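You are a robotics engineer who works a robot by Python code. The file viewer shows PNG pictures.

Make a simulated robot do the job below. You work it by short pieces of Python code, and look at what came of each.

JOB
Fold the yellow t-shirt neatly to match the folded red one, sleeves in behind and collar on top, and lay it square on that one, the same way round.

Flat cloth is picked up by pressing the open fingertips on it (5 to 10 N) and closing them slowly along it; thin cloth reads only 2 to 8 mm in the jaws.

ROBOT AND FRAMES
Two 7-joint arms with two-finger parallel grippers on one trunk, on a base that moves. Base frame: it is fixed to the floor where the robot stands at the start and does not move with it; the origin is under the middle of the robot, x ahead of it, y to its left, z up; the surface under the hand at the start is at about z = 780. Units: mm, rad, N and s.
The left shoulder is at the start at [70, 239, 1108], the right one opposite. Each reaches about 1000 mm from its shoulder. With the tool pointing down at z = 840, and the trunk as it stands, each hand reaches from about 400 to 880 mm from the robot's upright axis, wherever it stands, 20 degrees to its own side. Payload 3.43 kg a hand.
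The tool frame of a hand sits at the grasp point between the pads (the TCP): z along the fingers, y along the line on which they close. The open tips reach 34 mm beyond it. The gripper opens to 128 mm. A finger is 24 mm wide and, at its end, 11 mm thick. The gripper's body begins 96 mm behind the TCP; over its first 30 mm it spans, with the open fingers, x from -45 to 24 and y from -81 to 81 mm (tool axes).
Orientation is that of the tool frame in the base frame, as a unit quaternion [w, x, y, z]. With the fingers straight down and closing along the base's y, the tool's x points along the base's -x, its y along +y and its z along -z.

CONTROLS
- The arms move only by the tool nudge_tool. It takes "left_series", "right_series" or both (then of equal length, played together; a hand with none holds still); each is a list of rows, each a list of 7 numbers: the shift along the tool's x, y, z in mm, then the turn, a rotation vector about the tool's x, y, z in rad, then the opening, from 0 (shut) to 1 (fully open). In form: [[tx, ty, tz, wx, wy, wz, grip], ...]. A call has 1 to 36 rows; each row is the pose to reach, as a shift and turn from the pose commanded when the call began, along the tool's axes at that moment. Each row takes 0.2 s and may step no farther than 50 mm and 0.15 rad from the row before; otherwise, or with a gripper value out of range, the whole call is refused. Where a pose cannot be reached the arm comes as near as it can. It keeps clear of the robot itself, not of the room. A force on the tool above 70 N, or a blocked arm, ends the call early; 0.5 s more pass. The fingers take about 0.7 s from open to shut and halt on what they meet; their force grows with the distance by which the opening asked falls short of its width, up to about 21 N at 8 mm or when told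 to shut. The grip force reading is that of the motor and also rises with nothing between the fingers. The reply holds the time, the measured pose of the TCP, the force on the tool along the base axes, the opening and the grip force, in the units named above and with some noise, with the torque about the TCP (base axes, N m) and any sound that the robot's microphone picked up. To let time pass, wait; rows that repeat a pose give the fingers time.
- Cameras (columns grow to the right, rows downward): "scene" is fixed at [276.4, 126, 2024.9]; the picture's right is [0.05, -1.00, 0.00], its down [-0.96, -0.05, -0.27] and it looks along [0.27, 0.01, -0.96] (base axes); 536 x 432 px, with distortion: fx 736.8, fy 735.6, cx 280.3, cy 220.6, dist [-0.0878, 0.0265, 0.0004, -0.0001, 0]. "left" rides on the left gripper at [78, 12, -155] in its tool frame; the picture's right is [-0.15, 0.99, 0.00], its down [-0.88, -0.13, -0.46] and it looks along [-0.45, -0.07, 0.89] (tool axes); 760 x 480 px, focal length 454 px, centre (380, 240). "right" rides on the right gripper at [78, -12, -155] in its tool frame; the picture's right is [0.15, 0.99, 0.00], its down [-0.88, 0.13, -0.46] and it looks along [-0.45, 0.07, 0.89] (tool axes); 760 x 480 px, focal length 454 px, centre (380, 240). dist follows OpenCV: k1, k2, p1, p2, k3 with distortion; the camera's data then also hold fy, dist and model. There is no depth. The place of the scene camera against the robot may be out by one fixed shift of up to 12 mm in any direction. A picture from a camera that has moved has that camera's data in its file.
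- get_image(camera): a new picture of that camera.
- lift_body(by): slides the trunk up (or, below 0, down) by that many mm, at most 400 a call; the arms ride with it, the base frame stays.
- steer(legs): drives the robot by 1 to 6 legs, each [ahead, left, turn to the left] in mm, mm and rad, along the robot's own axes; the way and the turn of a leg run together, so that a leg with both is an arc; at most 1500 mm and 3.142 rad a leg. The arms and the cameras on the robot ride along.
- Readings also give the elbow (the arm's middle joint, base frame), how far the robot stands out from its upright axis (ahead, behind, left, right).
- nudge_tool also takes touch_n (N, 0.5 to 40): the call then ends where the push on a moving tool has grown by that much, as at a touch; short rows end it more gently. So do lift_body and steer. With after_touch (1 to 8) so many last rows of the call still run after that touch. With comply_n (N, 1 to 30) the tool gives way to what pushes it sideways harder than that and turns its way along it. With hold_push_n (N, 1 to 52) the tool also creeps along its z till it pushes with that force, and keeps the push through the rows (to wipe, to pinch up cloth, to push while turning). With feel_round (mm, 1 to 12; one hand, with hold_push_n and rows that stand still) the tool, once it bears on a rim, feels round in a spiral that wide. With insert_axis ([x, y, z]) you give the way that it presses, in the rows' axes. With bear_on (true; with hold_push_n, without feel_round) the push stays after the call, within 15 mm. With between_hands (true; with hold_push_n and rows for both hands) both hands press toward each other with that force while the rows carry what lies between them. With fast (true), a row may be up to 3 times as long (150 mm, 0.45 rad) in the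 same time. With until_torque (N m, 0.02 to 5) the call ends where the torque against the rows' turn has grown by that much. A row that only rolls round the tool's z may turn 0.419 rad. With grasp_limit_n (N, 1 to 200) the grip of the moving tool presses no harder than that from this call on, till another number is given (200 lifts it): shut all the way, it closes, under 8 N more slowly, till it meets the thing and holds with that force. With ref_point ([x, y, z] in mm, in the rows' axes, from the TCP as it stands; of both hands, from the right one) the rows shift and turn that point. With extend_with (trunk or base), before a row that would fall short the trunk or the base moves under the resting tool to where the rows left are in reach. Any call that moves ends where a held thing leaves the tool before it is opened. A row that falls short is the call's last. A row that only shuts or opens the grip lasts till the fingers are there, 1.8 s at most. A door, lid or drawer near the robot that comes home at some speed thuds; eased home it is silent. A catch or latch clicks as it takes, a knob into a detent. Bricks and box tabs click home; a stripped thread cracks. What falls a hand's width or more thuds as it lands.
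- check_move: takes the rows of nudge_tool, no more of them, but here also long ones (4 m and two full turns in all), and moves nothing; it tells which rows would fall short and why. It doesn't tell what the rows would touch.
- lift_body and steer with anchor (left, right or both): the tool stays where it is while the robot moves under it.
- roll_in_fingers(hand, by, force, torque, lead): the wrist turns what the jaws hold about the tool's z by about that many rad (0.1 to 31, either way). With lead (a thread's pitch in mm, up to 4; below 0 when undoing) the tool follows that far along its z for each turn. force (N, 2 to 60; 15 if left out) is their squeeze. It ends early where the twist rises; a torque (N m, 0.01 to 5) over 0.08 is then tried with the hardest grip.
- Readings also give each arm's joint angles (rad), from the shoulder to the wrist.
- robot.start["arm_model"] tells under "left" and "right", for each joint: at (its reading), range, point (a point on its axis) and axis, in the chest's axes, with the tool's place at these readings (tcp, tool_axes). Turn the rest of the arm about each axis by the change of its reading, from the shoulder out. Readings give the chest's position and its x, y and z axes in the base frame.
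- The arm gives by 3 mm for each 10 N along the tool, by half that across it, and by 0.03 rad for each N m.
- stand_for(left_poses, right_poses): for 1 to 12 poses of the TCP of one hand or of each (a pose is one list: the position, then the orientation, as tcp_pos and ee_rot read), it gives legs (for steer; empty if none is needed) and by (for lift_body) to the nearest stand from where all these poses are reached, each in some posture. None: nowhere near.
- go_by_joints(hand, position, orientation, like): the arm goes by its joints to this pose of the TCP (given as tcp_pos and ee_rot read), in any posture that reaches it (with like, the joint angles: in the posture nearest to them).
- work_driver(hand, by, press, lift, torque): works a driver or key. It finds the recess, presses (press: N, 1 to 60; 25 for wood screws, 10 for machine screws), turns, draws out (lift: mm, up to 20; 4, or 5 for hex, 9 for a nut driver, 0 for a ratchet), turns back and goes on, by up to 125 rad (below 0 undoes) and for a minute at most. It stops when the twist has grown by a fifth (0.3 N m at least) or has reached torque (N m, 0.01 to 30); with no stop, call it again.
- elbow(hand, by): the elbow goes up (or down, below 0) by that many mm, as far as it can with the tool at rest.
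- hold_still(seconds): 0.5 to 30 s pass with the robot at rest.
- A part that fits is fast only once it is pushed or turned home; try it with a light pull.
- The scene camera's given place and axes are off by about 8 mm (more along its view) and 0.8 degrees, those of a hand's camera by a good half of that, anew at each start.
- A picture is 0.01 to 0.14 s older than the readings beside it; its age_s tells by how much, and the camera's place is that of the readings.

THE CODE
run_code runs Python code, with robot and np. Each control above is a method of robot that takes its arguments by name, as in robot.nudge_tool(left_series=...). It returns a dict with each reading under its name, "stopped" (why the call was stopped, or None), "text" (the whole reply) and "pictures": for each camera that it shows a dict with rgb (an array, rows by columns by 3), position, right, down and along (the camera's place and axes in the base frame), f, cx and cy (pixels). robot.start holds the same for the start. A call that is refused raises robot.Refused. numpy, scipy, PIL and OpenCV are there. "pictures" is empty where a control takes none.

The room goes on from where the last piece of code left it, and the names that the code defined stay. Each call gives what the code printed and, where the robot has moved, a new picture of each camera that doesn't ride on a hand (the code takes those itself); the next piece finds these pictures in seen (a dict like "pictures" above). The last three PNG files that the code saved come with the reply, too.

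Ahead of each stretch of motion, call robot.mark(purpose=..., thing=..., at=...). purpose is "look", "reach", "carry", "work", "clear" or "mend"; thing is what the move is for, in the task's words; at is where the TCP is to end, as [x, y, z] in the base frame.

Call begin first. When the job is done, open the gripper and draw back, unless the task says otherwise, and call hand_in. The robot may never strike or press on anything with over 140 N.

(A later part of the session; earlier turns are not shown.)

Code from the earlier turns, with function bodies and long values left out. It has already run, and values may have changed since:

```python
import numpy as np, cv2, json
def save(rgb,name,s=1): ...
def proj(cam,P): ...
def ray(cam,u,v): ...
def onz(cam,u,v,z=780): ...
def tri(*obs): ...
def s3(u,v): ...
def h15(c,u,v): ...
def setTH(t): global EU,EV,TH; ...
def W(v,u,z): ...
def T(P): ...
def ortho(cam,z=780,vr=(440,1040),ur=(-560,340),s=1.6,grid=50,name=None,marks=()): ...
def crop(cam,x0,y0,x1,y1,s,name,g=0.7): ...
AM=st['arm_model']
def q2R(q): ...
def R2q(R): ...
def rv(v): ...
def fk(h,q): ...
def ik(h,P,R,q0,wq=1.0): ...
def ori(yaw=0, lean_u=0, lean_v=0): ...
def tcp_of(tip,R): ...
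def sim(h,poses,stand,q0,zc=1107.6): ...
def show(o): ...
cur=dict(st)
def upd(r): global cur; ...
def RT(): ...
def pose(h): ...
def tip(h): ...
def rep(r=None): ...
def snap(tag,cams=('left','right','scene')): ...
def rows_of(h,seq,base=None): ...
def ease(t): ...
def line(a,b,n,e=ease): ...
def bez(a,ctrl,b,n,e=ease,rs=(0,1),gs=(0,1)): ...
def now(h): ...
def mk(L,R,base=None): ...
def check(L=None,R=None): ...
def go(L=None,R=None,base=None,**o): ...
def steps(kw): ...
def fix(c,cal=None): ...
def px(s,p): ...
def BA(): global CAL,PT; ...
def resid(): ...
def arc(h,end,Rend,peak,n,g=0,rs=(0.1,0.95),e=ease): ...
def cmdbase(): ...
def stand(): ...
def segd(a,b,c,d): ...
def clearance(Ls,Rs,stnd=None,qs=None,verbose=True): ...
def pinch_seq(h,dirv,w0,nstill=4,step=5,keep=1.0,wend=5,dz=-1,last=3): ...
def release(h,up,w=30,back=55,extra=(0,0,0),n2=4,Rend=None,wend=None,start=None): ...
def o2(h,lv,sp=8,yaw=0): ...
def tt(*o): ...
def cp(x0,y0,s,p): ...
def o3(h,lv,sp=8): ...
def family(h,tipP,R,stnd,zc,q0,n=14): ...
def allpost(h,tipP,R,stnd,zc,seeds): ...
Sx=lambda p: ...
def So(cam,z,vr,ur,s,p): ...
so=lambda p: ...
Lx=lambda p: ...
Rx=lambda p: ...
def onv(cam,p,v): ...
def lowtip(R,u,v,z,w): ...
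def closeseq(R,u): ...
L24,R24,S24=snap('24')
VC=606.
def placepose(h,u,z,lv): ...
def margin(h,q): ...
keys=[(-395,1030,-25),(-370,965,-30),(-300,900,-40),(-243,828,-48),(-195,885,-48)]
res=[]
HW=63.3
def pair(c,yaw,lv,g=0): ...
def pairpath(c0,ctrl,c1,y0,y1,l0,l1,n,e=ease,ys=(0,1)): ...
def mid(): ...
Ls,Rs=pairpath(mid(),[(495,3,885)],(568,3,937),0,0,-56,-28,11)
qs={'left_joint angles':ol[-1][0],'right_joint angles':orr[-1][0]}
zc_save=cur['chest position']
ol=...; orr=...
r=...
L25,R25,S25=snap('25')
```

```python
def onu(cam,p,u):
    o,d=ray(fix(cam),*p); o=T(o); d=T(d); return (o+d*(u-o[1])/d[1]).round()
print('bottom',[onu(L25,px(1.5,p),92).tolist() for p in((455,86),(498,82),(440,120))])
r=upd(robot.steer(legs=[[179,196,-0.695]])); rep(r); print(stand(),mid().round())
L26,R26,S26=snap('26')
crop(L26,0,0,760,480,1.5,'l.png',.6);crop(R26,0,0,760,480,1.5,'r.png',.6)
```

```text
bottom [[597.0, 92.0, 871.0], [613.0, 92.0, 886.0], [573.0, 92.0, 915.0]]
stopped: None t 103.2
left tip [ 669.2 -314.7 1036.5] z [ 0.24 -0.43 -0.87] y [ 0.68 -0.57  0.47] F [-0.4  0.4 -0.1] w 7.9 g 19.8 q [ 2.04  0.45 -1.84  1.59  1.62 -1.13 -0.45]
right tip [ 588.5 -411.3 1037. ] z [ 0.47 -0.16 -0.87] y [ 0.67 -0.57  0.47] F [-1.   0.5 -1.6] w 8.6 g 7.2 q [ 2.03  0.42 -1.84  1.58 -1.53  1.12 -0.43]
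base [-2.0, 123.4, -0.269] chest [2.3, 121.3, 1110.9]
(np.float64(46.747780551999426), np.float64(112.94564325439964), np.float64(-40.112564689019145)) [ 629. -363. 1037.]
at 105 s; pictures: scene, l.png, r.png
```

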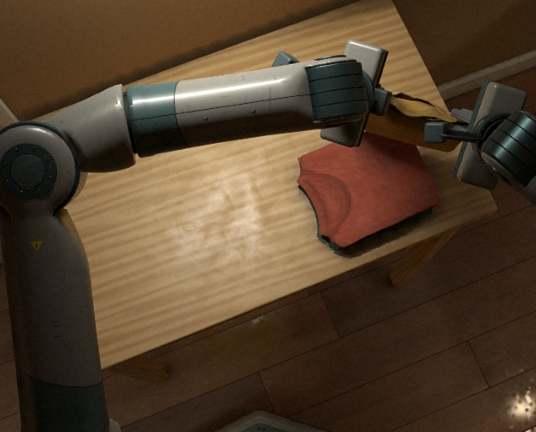

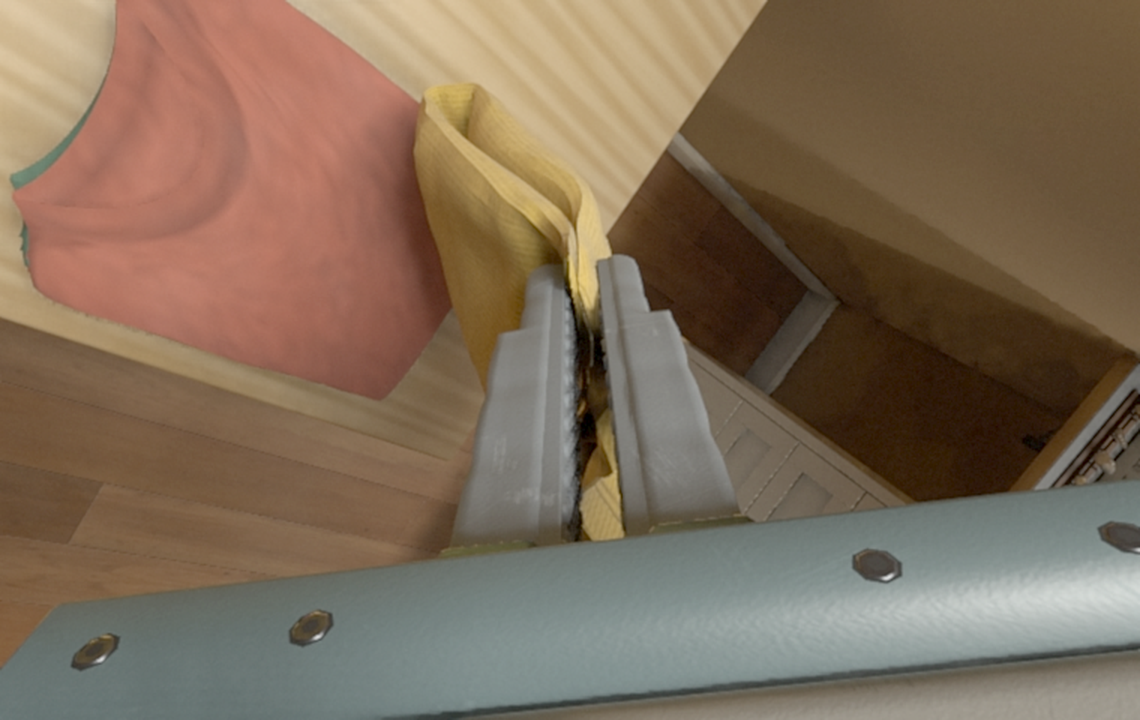

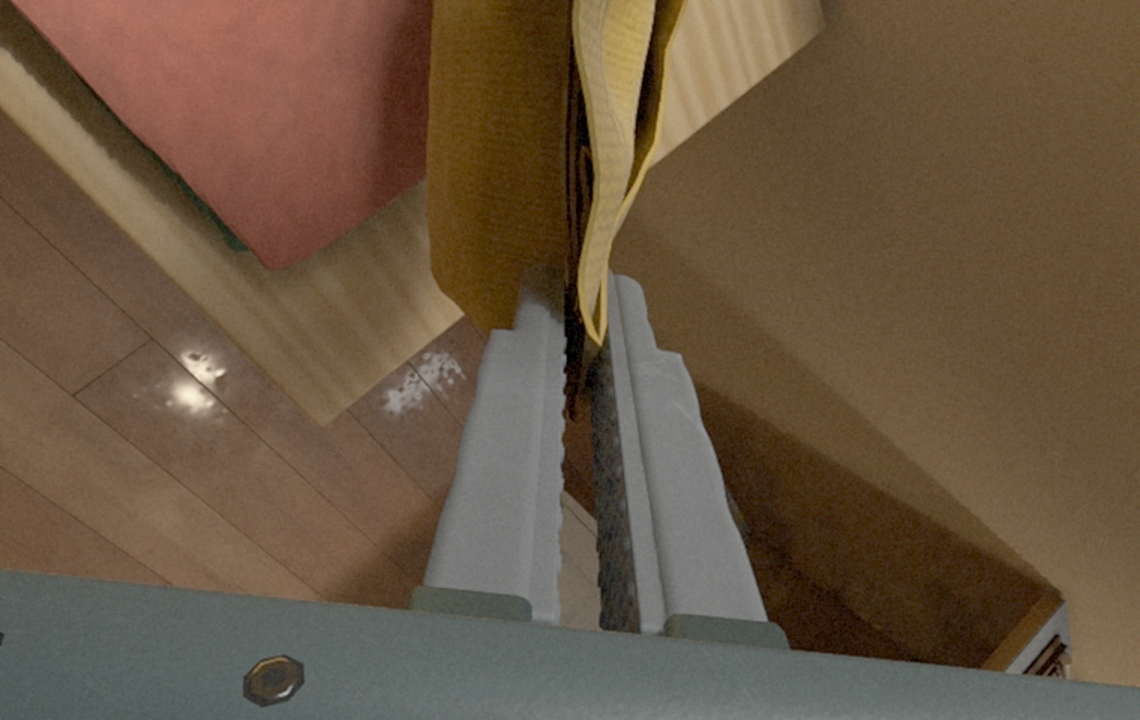

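```python
Ls,Rs=pairpath(mid(),[(610,-388,1035)],(607.5,-391,1000),-40.1,-90,-28,-28,13,ys=(0,.9))
clearance(Ls,Rs); c=check(Ls,Rs)
if 'every row' in c['text']:
    r=go(Ls,Rs)
    L27,R27,S27=snap('27')
    crop(L27,0,0,760,480,1.5,'l.png',.7);crop(R27,0,0,760,480,1.5,'r.png',.7)
    ortho(fix(S27),z=822,name='o_s.png',ur=(-520,-140),vr=(460,780),s=3,grid=20)
```

```text
gap [49, 49, 49, 49, 49, 49, 49, 49, 49, 49, 49, 49, 49] ikerr 0.0 0.0
left_series 13 max step 9.7 0.097
right_series 13 max step 6.8 0.097
CHECK: every row is in reach
stopped: None t 108.3
left tip [ 670.7 -390.8  999.8] z [-0.17 -0.46 -0.87] y [-0.   -0.88  0.47] F [0.1 0.7 0.7] w 7.6 g 19.2 q [ 1.76  0.31 -1.58  1.03  1.95 -1.25 -1.78]
right tip [ 544.5 -390.5 1000.2] z [ 0.18 -0.46 -0.87] y [ 0.   -0.88  0.47] F [ 0.6 -0.3 -0.3] w 8.6 g 7.9 q [ 2.1   0.22 -1.98  1.62 -1.57  1.41  0.6 ]
base [-1.9, 123.5, -0.269] chest [2.4, 121.5, 1110.6]
["left joints allow a turn about the tool's z of: [1.222, -5.061]", "right joints allow a turn about the tool's z of: [2.443, -3.491]"]
at 108 s; pictures: scene, l.png, r.png, o_s.png
```

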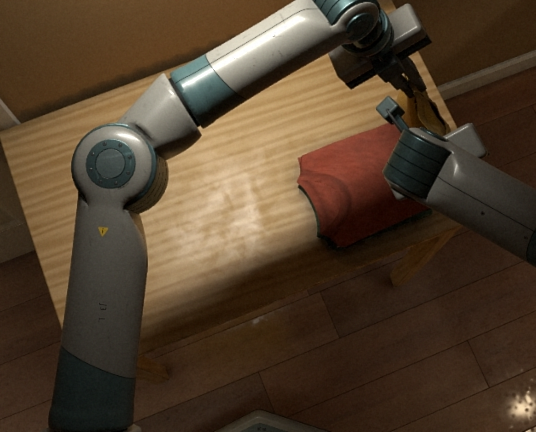

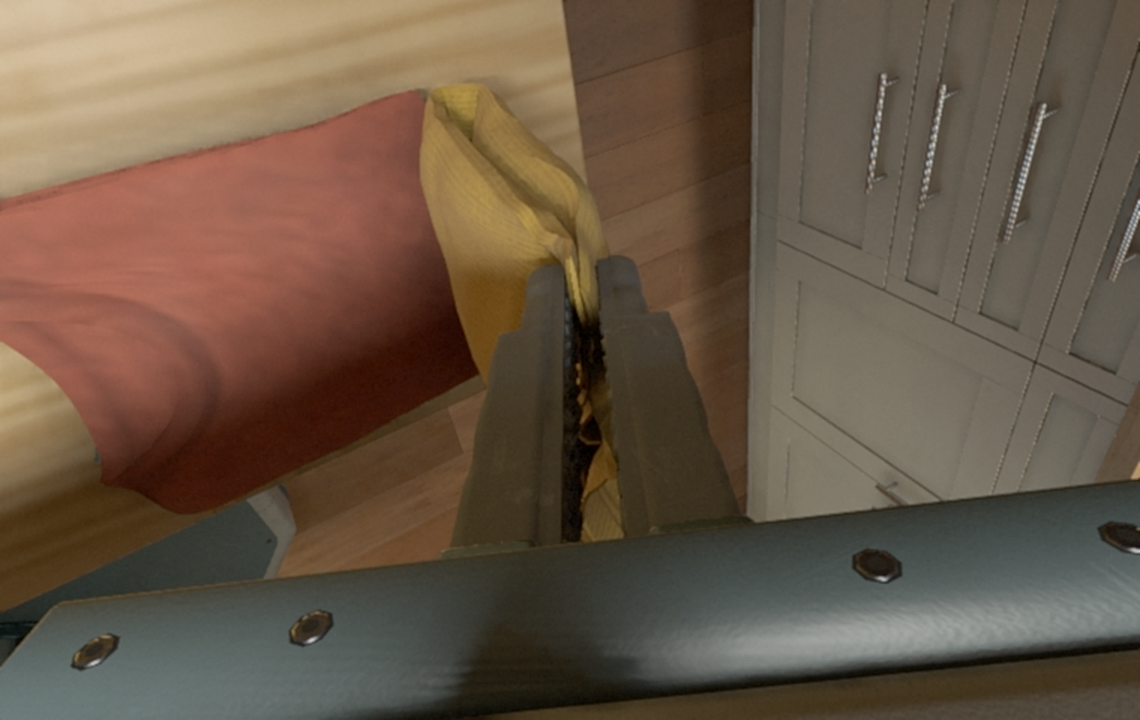

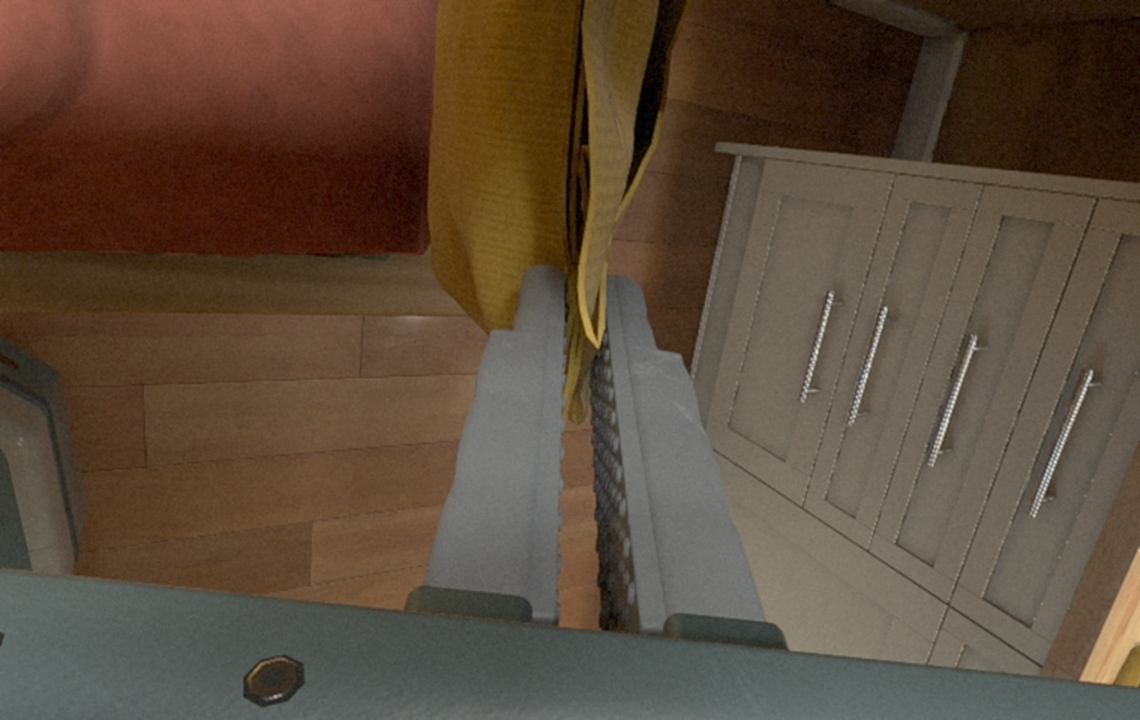

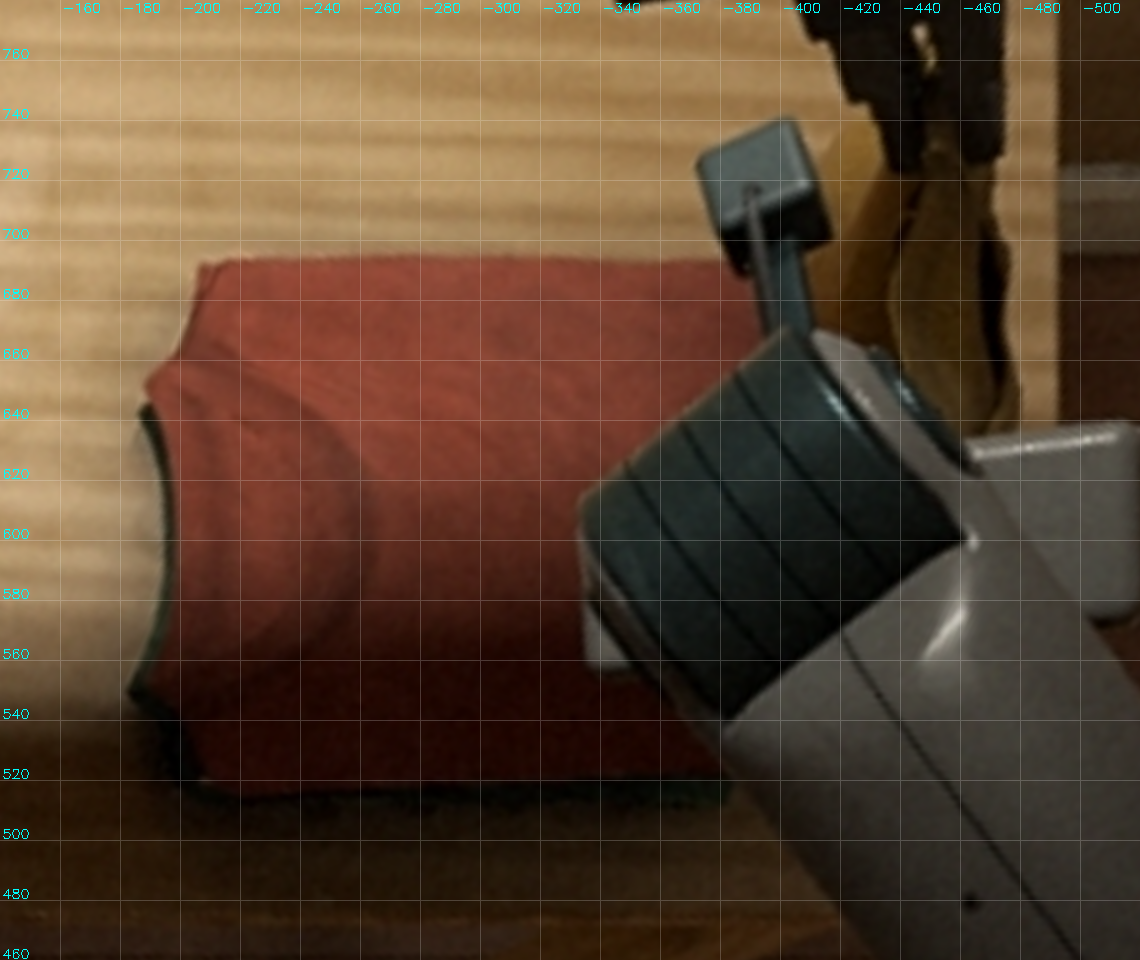

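```python
rep()
print('bottom',[onv(L27,px(1.5,p),697).tolist() for p in((432,88),(480,84))])
Ls,Rs=pairpath(mid(),[(607.5,-385,970),(607.5,-290,945)],(607.5,-255,866),-90,-90,-28,-46,14)
print([((a[0]+b[0])/2).round()[1:].tolist() for a,b in zip(Ls,Rs)])
clearance(Ls,Rs); c=check(Ls,Rs)
if 'every row' in c['text']:
    r=go(Ls,Rs)
    L28,R28,S28=snap('28')
    crop(L28,0,0,760,480,1.5,'l.png',.7);crop(R28,0,0,760,480,1.5,'r.png',.7)
    ortho(fix(S28),z=830,name='o_s.png',ur=(-520,-140),vr=(460,780),s=3,grid=20)
```

```text
left tip [ 670.7 -390.8  999.8] z [-0.17 -0.46 -0.87] y [-0.   -0.88  0.47] F [0.1 0.7 0.7] w 7.6 g 19.2 q [ 1.76  0.31 -1.58  1.03  1.95 -1.25 -1.78]
right tip [ 544.5 -390.5 1000.2] z [ 0.18 -0.46 -0.87] y [ 0.   -0.88  0.47] F [ 0.6 -0.3 -0.3] w 8.6 g 7.9 q [ 2.1   0.22 -1.98  1.62 -1.57  1.41  0.6 ]
base [-1.9, 123.5, -0.269] chest [2.4, 121.5, 1110.6]
bottom [[697.0, -412.0, 825.0], [697.0, -430.0, 842.0]]
[[-388.0, 993.0], [-381.0, 985.0], [-372.0, 977.0], [-359.0, 969.0], [-346.0, 959.0], [-331.0, 950.0], [-317.0, 939.0], [-303.0, 928.0], [-290.0, 916.0], [-279.0, 904.0], [-270.0, 892.0], [-263.0, 882.0], [-258.0, 873.0], [-255.0, 866.0]]
gap [49, 49, 49, 49, 49, 49, 49, 49, 49, 49, 49, 49, 49, 49] ikerr 0.0 0.0
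left_series 14 max step 18.9 0.029
right_series 14 max step 18.9 0.029
CHECK: every row is in reach
stopped: None t 112.4
left tip [ 669.6 -255.1  866.2] z [-0.17 -0.71 -0.68] y [ 0.01 -0.69  0.72] F [0.  0.1 0.9] w 7.6 g 19.3 q [ 1.48  0.83 -1.6   1.71  1.74 -0.7  -1.75]
right tip [ 544.  -255.8  866.3] z [ 0.17 -0.71 -0.68] y [-0.   -0.69  0.72] F [ 0.1 -0.7  0.6] w 8.6 g 7.7 q [ 1.92 -0.19 -2.1   1.73 -1.8   1.6   1.13]
base [-1.9, 123.5, -0.269] chest [2.1, 123.2, 1111.6]
["left joints allow a turn about the tool's z of: [1.222, -5.411]", "right joints allow a turn about the tool's z of: [1.92, -4.014]"]
at 114 s; pictures: scene, l.png, r.png, o_s.png
```

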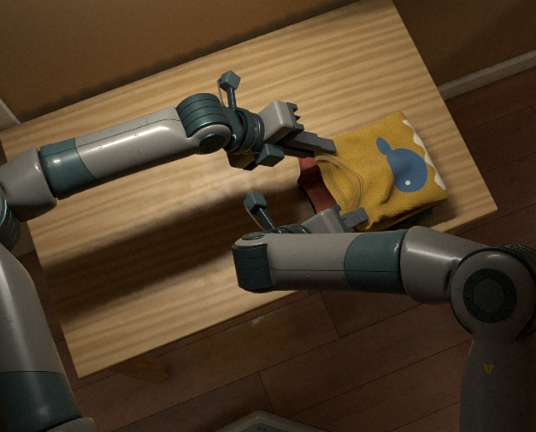

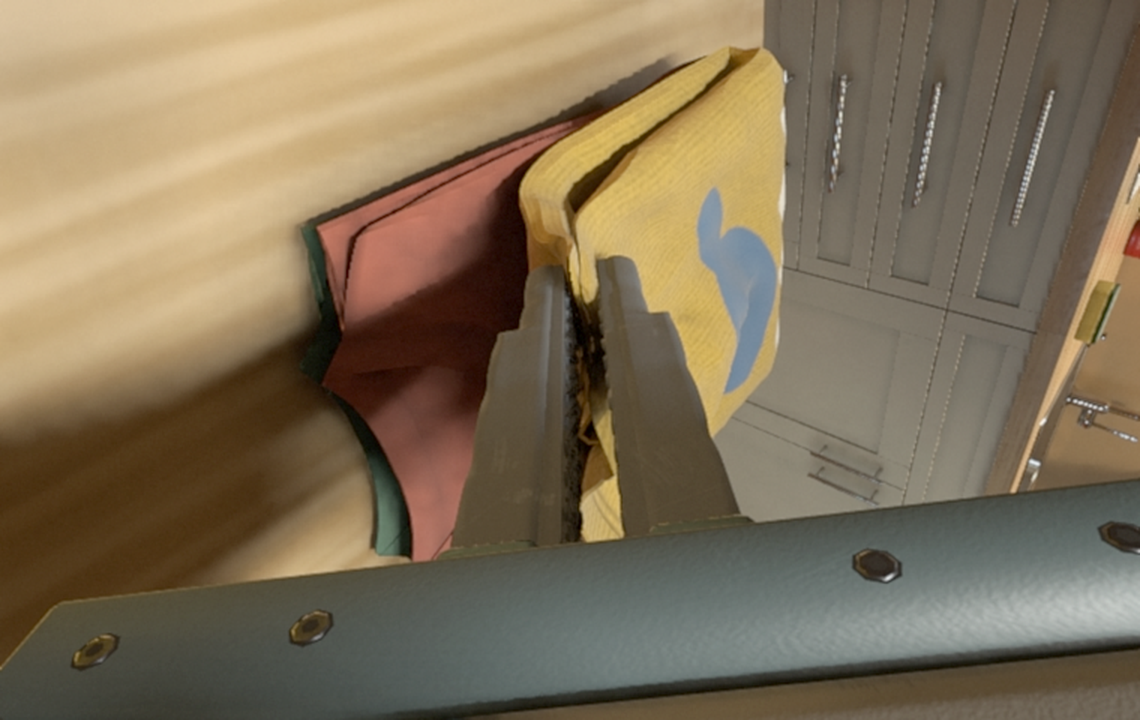

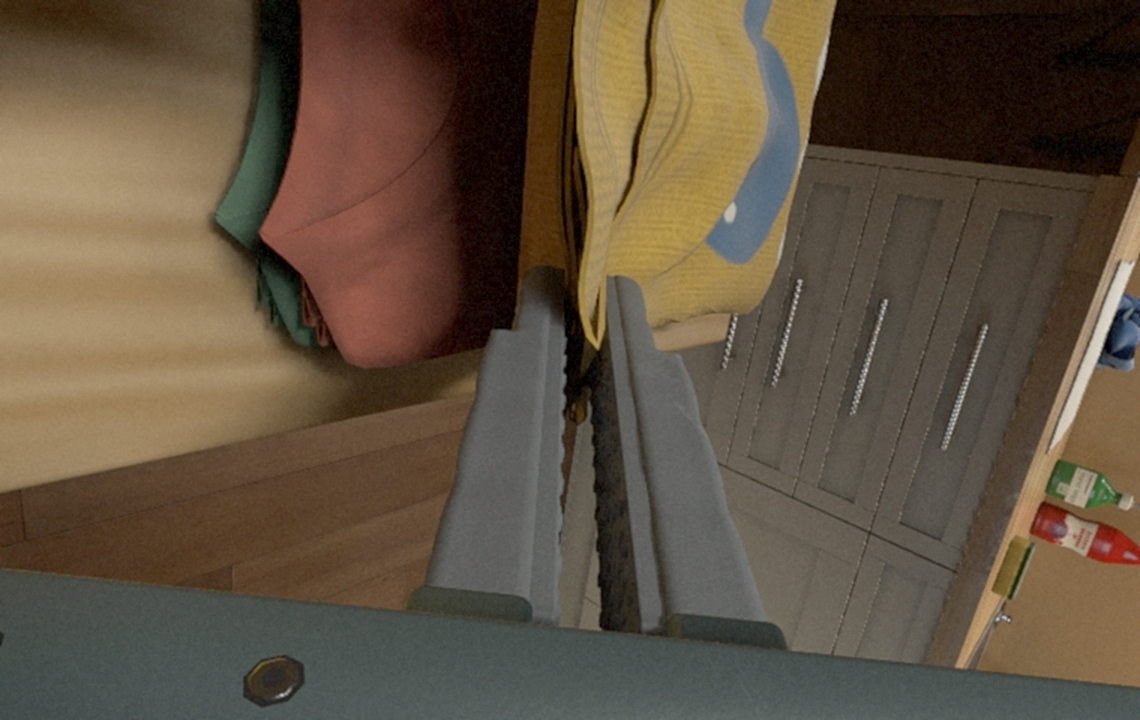

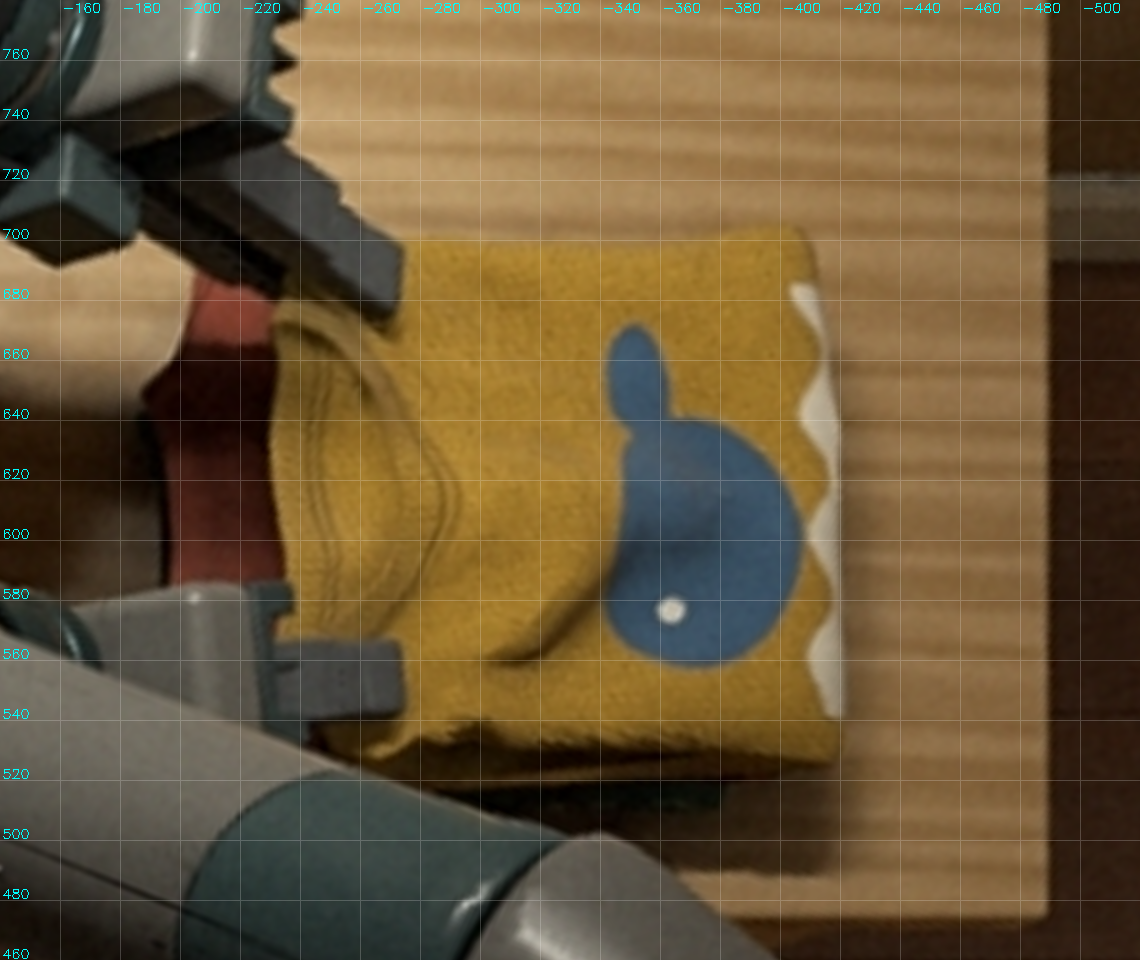

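```python
Ls,Rs=pairpath(mid(),[(606.5,-244,853)],(606,-239,832),-90,-90,-46,-52,7,e=lambda t:t)
c=check(Ls,Rs)
if 'every row' in c['text']:
    r=go(Ls,Rs,touch_n=4)
    L29,R29,S29=snap('29')
    crop(L29,0,0,760,480,1.5,'l.png',.7);crop(R29,0,0,760,480,1.5,'r.png',.7)
    ortho(fix(S29),z=835,name='o_s.png',ur=(-520,-140),vr=(460,780),s=3,grid=20)
```

```text
left_series 7 max step 6.0 0.015
right_series 7 max step 6.3 0.016
CHECK: every row is in reach
stopped: None t 120.9
left tip [ 669.3 -239.4  833. ] z [-0.18 -0.78 -0.61] y [ 0.   -0.62  0.79] F [0.3 0.1 1.3] w 7.6 g 19.5 q [ 1.37  0.89 -1.58  1.74  1.76 -0.55 -1.88]
right tip [ 542.8 -238.8  832.1] z [ 0.17 -0.78 -0.61] y [ 0.   -0.62  0.79] F [-0.9 -0.8  1.3] w 8.6 g 7.1 q [ 1.82 -0.28 -2.13  1.68 -1.88  1.71  1.18]
base [-1.9, 123.5, -0.269] chest [1.9, 123.6, 1111.6]
["left joints allow a turn about the tool's z of: [1.047, -5.585]", "right joints allow a turn about the tool's z of: [1.92, -2.793]"]
at 121 s; pictures: scene, l.png, r.png, o_s.png
```

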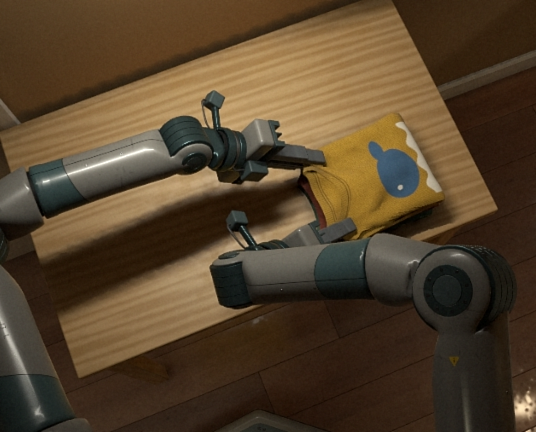

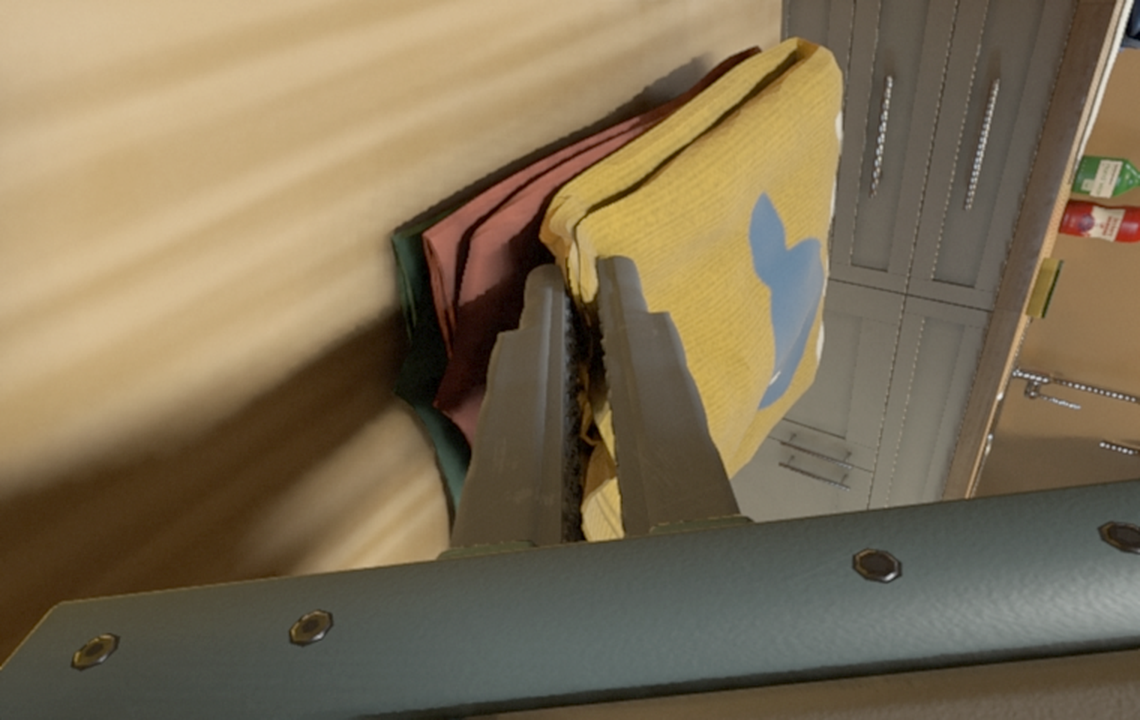

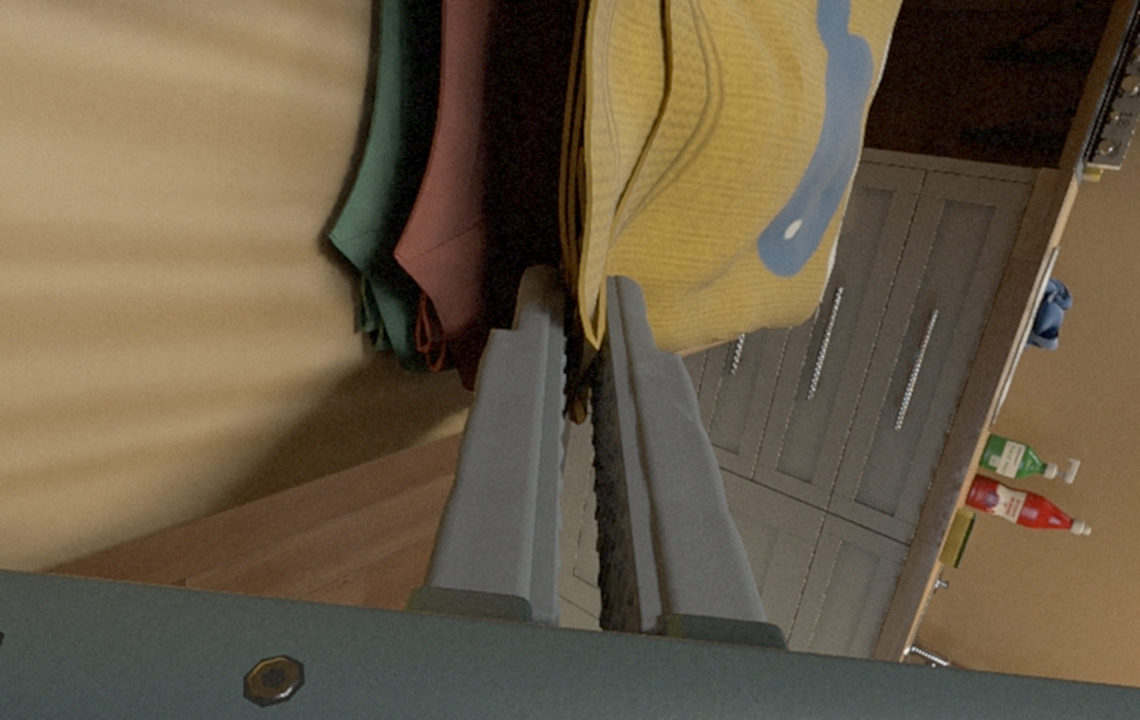

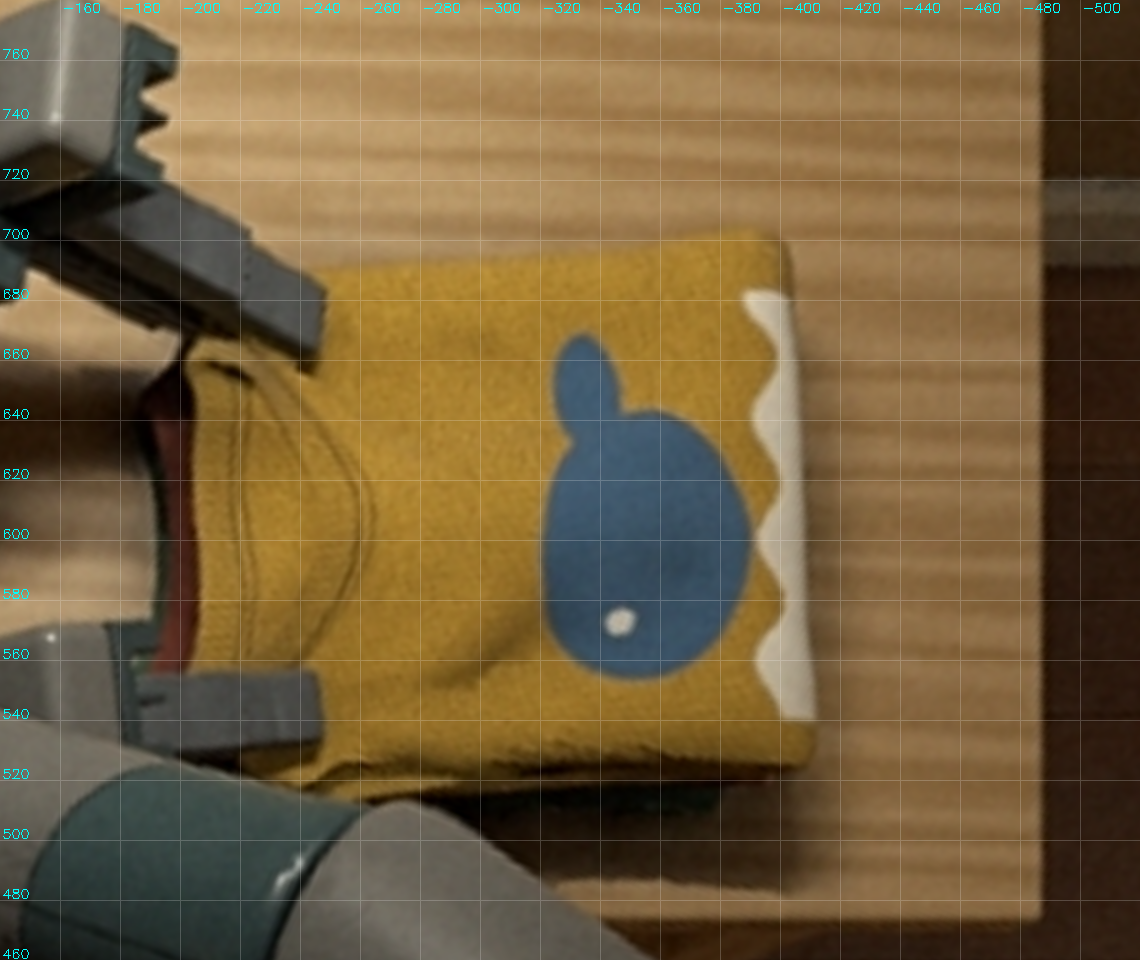

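```python
def letgo(h):
    t0,R,_=now(h); t0=t0+np.array([2.5,0,0]); y=R[:,1]*np.sign(R[2,1]); low=t0-y*4; s=[(t0,R,0)]
    for du,dz,w,wc in((0,0,20,0),(0,0,36,20),(2,0,50,36),(8,0,56,50),(17,0,56,56),(28,0,56,56),(40,1,56,56),(52,5,56,56)):
        s.append((low+np.array([0,du,dz])+y*w/2,R,wc/128))
    e=(s[-1][0]+np.array([0,18,85]),o2(h,-30,10,-90),56/128)
    return s+bez(s[-1],[s[-1][0]+np.array([0,18,20])],e,6,e=lambda t:t)
Ls,Rs=letgo('left'),letgo('right')
clearance(Ls,Rs); c=check(Ls,Rs)
if 'every row' in c['text']:
    robot.mark(purpose='clear',thing='folded yellow t-shirt on the red one',at=W(*tcp_of(Ls[-1][0],Ls[-1][1])).tolist())
    r=go(Ls,Rs)
    L30,R30,S30=snap('30')
    crop(L30,0,0,760,480,1.5,'l.png',.7);crop(R30,0,0,760,480,1.5,'r.png',.7)
    ortho(fix(S30),z=835,name='o_s.png',ur=(-520,-140),vr=(460,780),s=3,grid=20)
```

```text
gap [48, 48, 48, 48, 48, 48, 48, 48, 48, 48, 48, 48, 49, 49, 49] ikerr 0.0 0.0
left_series 15 max step 16.0 0.064
right_series 15 max step 16.0 0.064
CHECK: every row is in reach
stopped: None t 124.6
left tip [ 671.9 -183.7  941.2] z [-0.17 -0.49 -0.85] y [ 0.   -0.86  0.5 ] F [-0.   0.4  0.4] w 56.4 g 0.0 q [ 1.72  0.86 -1.61  1.73  1.86 -1.1  -1.66]
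right tip [ 545.3 -184.1  940.7] z [ 0.17 -0.49 -0.85] y [ 0.   -0.87  0.5 ] F [ 0.  -0.4 -0.3] w 56.4 g 0.1 q [ 1.94 -0.1  -1.78  1.72 -1.65  1.66  1.03]
base [-1.9, 123.5, -0.269] chest [2.0, 123.3, 1110.8]
["left joints allow a turn about the tool's z of: [1.396, -5.061]", "right joints allow a turn about the tool's z of: [1.92, -4.014]"]
at 125 s; pictures: scene, l.png, r.png, o_s.png
```

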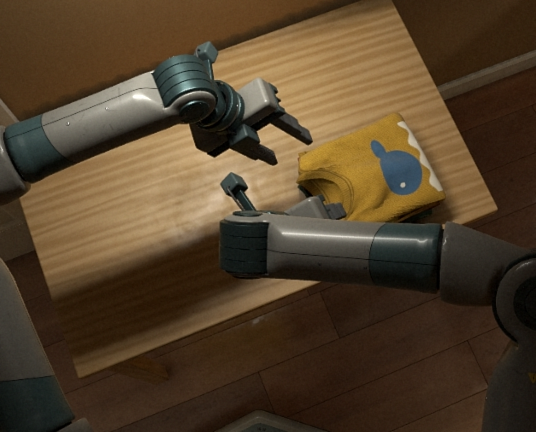

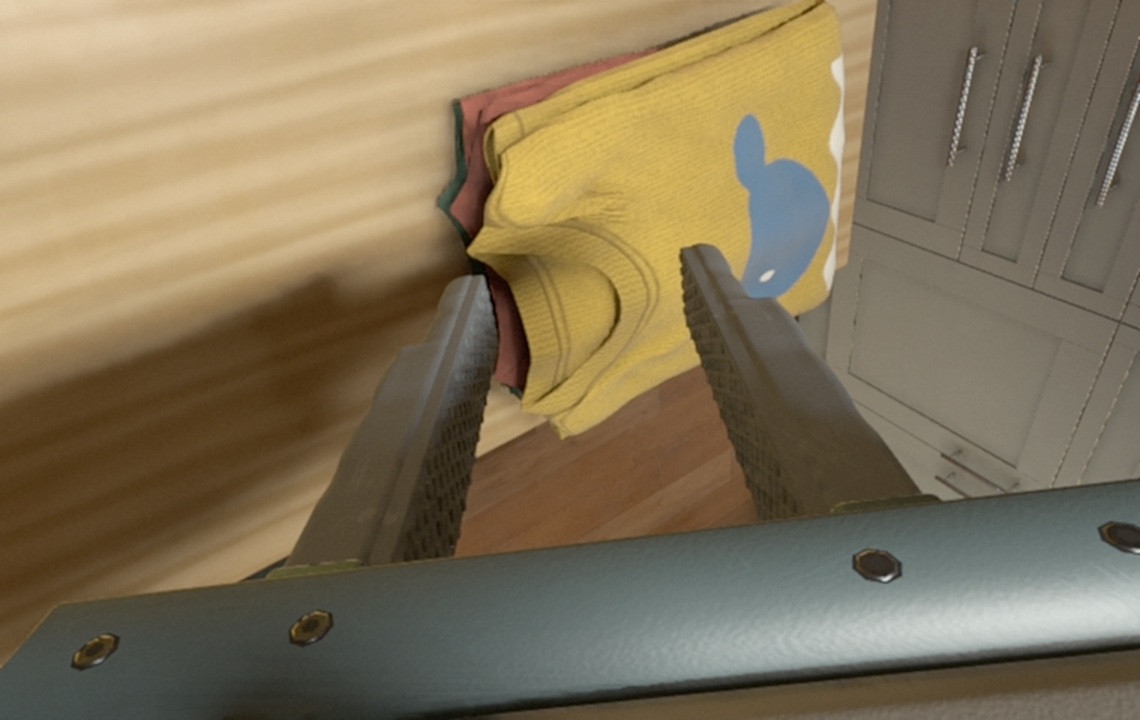

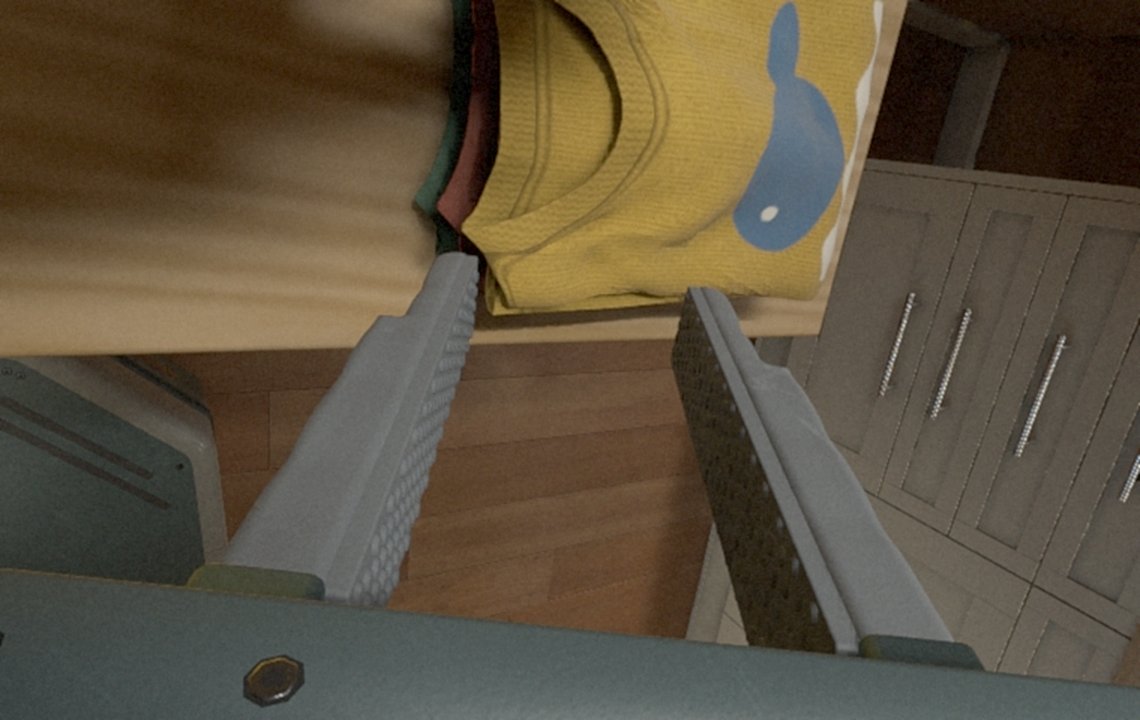

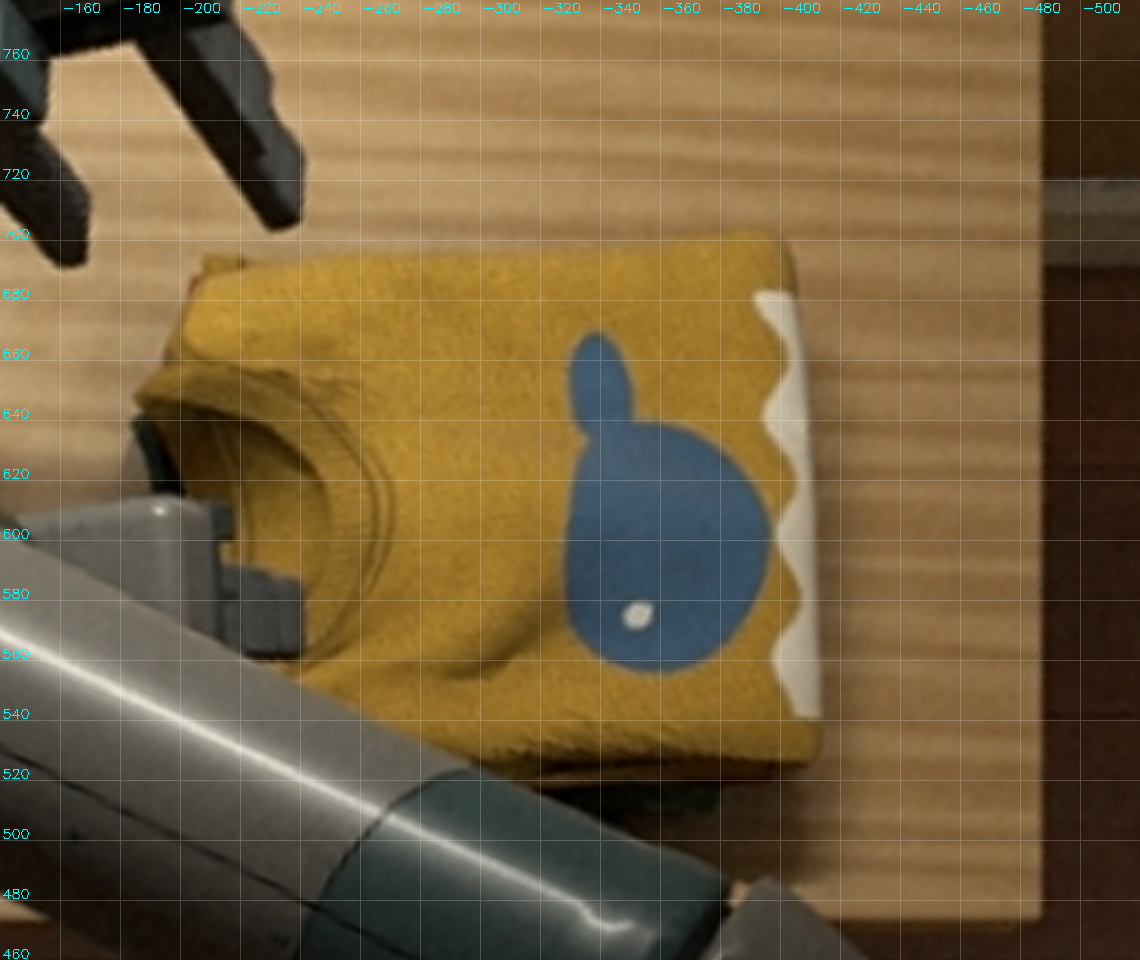

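```python
so=lambda p:So(S30,835,(460,780),(-520,-140),3,p)
Lx=lambda p:(L30,*px(1.5,p)); Rx=lambda p:(R30,*px(1.5,p))
print('eye',tt(so((638,615)),Lx((768,276)),Rx((769,213))))
print('tail junction near',tt(so((588,440)),Lx((749,190)),Rx((777,86))))
print('tail junction far',tt(so((633,422)),Lx((765,165)),Rx((797,76))))
print('tail tip',tt(so((596,331)),Lx((748,114)),Rx((790,2))))
print('collar tip far',tt(so((134,399)),Lx((467,250))))
print('collar tip near',tt(Lx((522,404)),Rx((462,228))))
print('neck seam',tt(so((394,510)),Lx((657,290)),Rx((668,108))))
print('print far',tt(so((755,296)),Lx((830,64))))
print('print near',tt(so((797,716)),Lx((825,290)),Rx((821,278))))
print('hem near corner',tt(Lx((562,438)),Rx((492,314))))
print('hem far corner',tt(so((205,257)),Lx((490,124))))
print('red near collar tip',tt(Lx((498,382)),Rx((437,205))),'was',T(PT['redcN']).round())
crop(L30,270,0,600,310,4,'c1.png',.75);crop(R30,260,0,600,230,4,'c2.png',.75)
```

```text
eye (array([ 571., -348.,  852.]), [0.9, 1.0, 1.0])
tail junction near (array([ 628., -332.,  854.]), [1.4, 1.3, 1.5])
tail junction far (array([ 635., -348.,  849.]), [1.1, 1.3, 1.8])
tail tip (array([ 665., -336.,  848.]), [1.0, 0.9, 1.4])
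collar tip far (array([ 647., -185.,  835.]), [0.8, 0.8])
collar tip near (array([ 548., -196.,  829.]), [0.3, 0.3])
neck seam (array([ 605., -265.,  863.]), [2.1, 0.6, 2.5])
print far (array([ 676., -386.,  851.]), [0.3, 0.3])
print near (array([ 538., -401.,  851.]), [0.6, 1.3, 1.7])
hem near corner (array([ 511., -215.,  828.]), [0.4, 0.4])
hem far corner (array([ 695., -209.,  834.]), [0.6, 0.6])
red near collar tip (array([ 555., -192.,  811.]), [0.6, 0.6]) was [ 555. -192.  805.]
at 125 s; pictures: c1.png, c2.png
```

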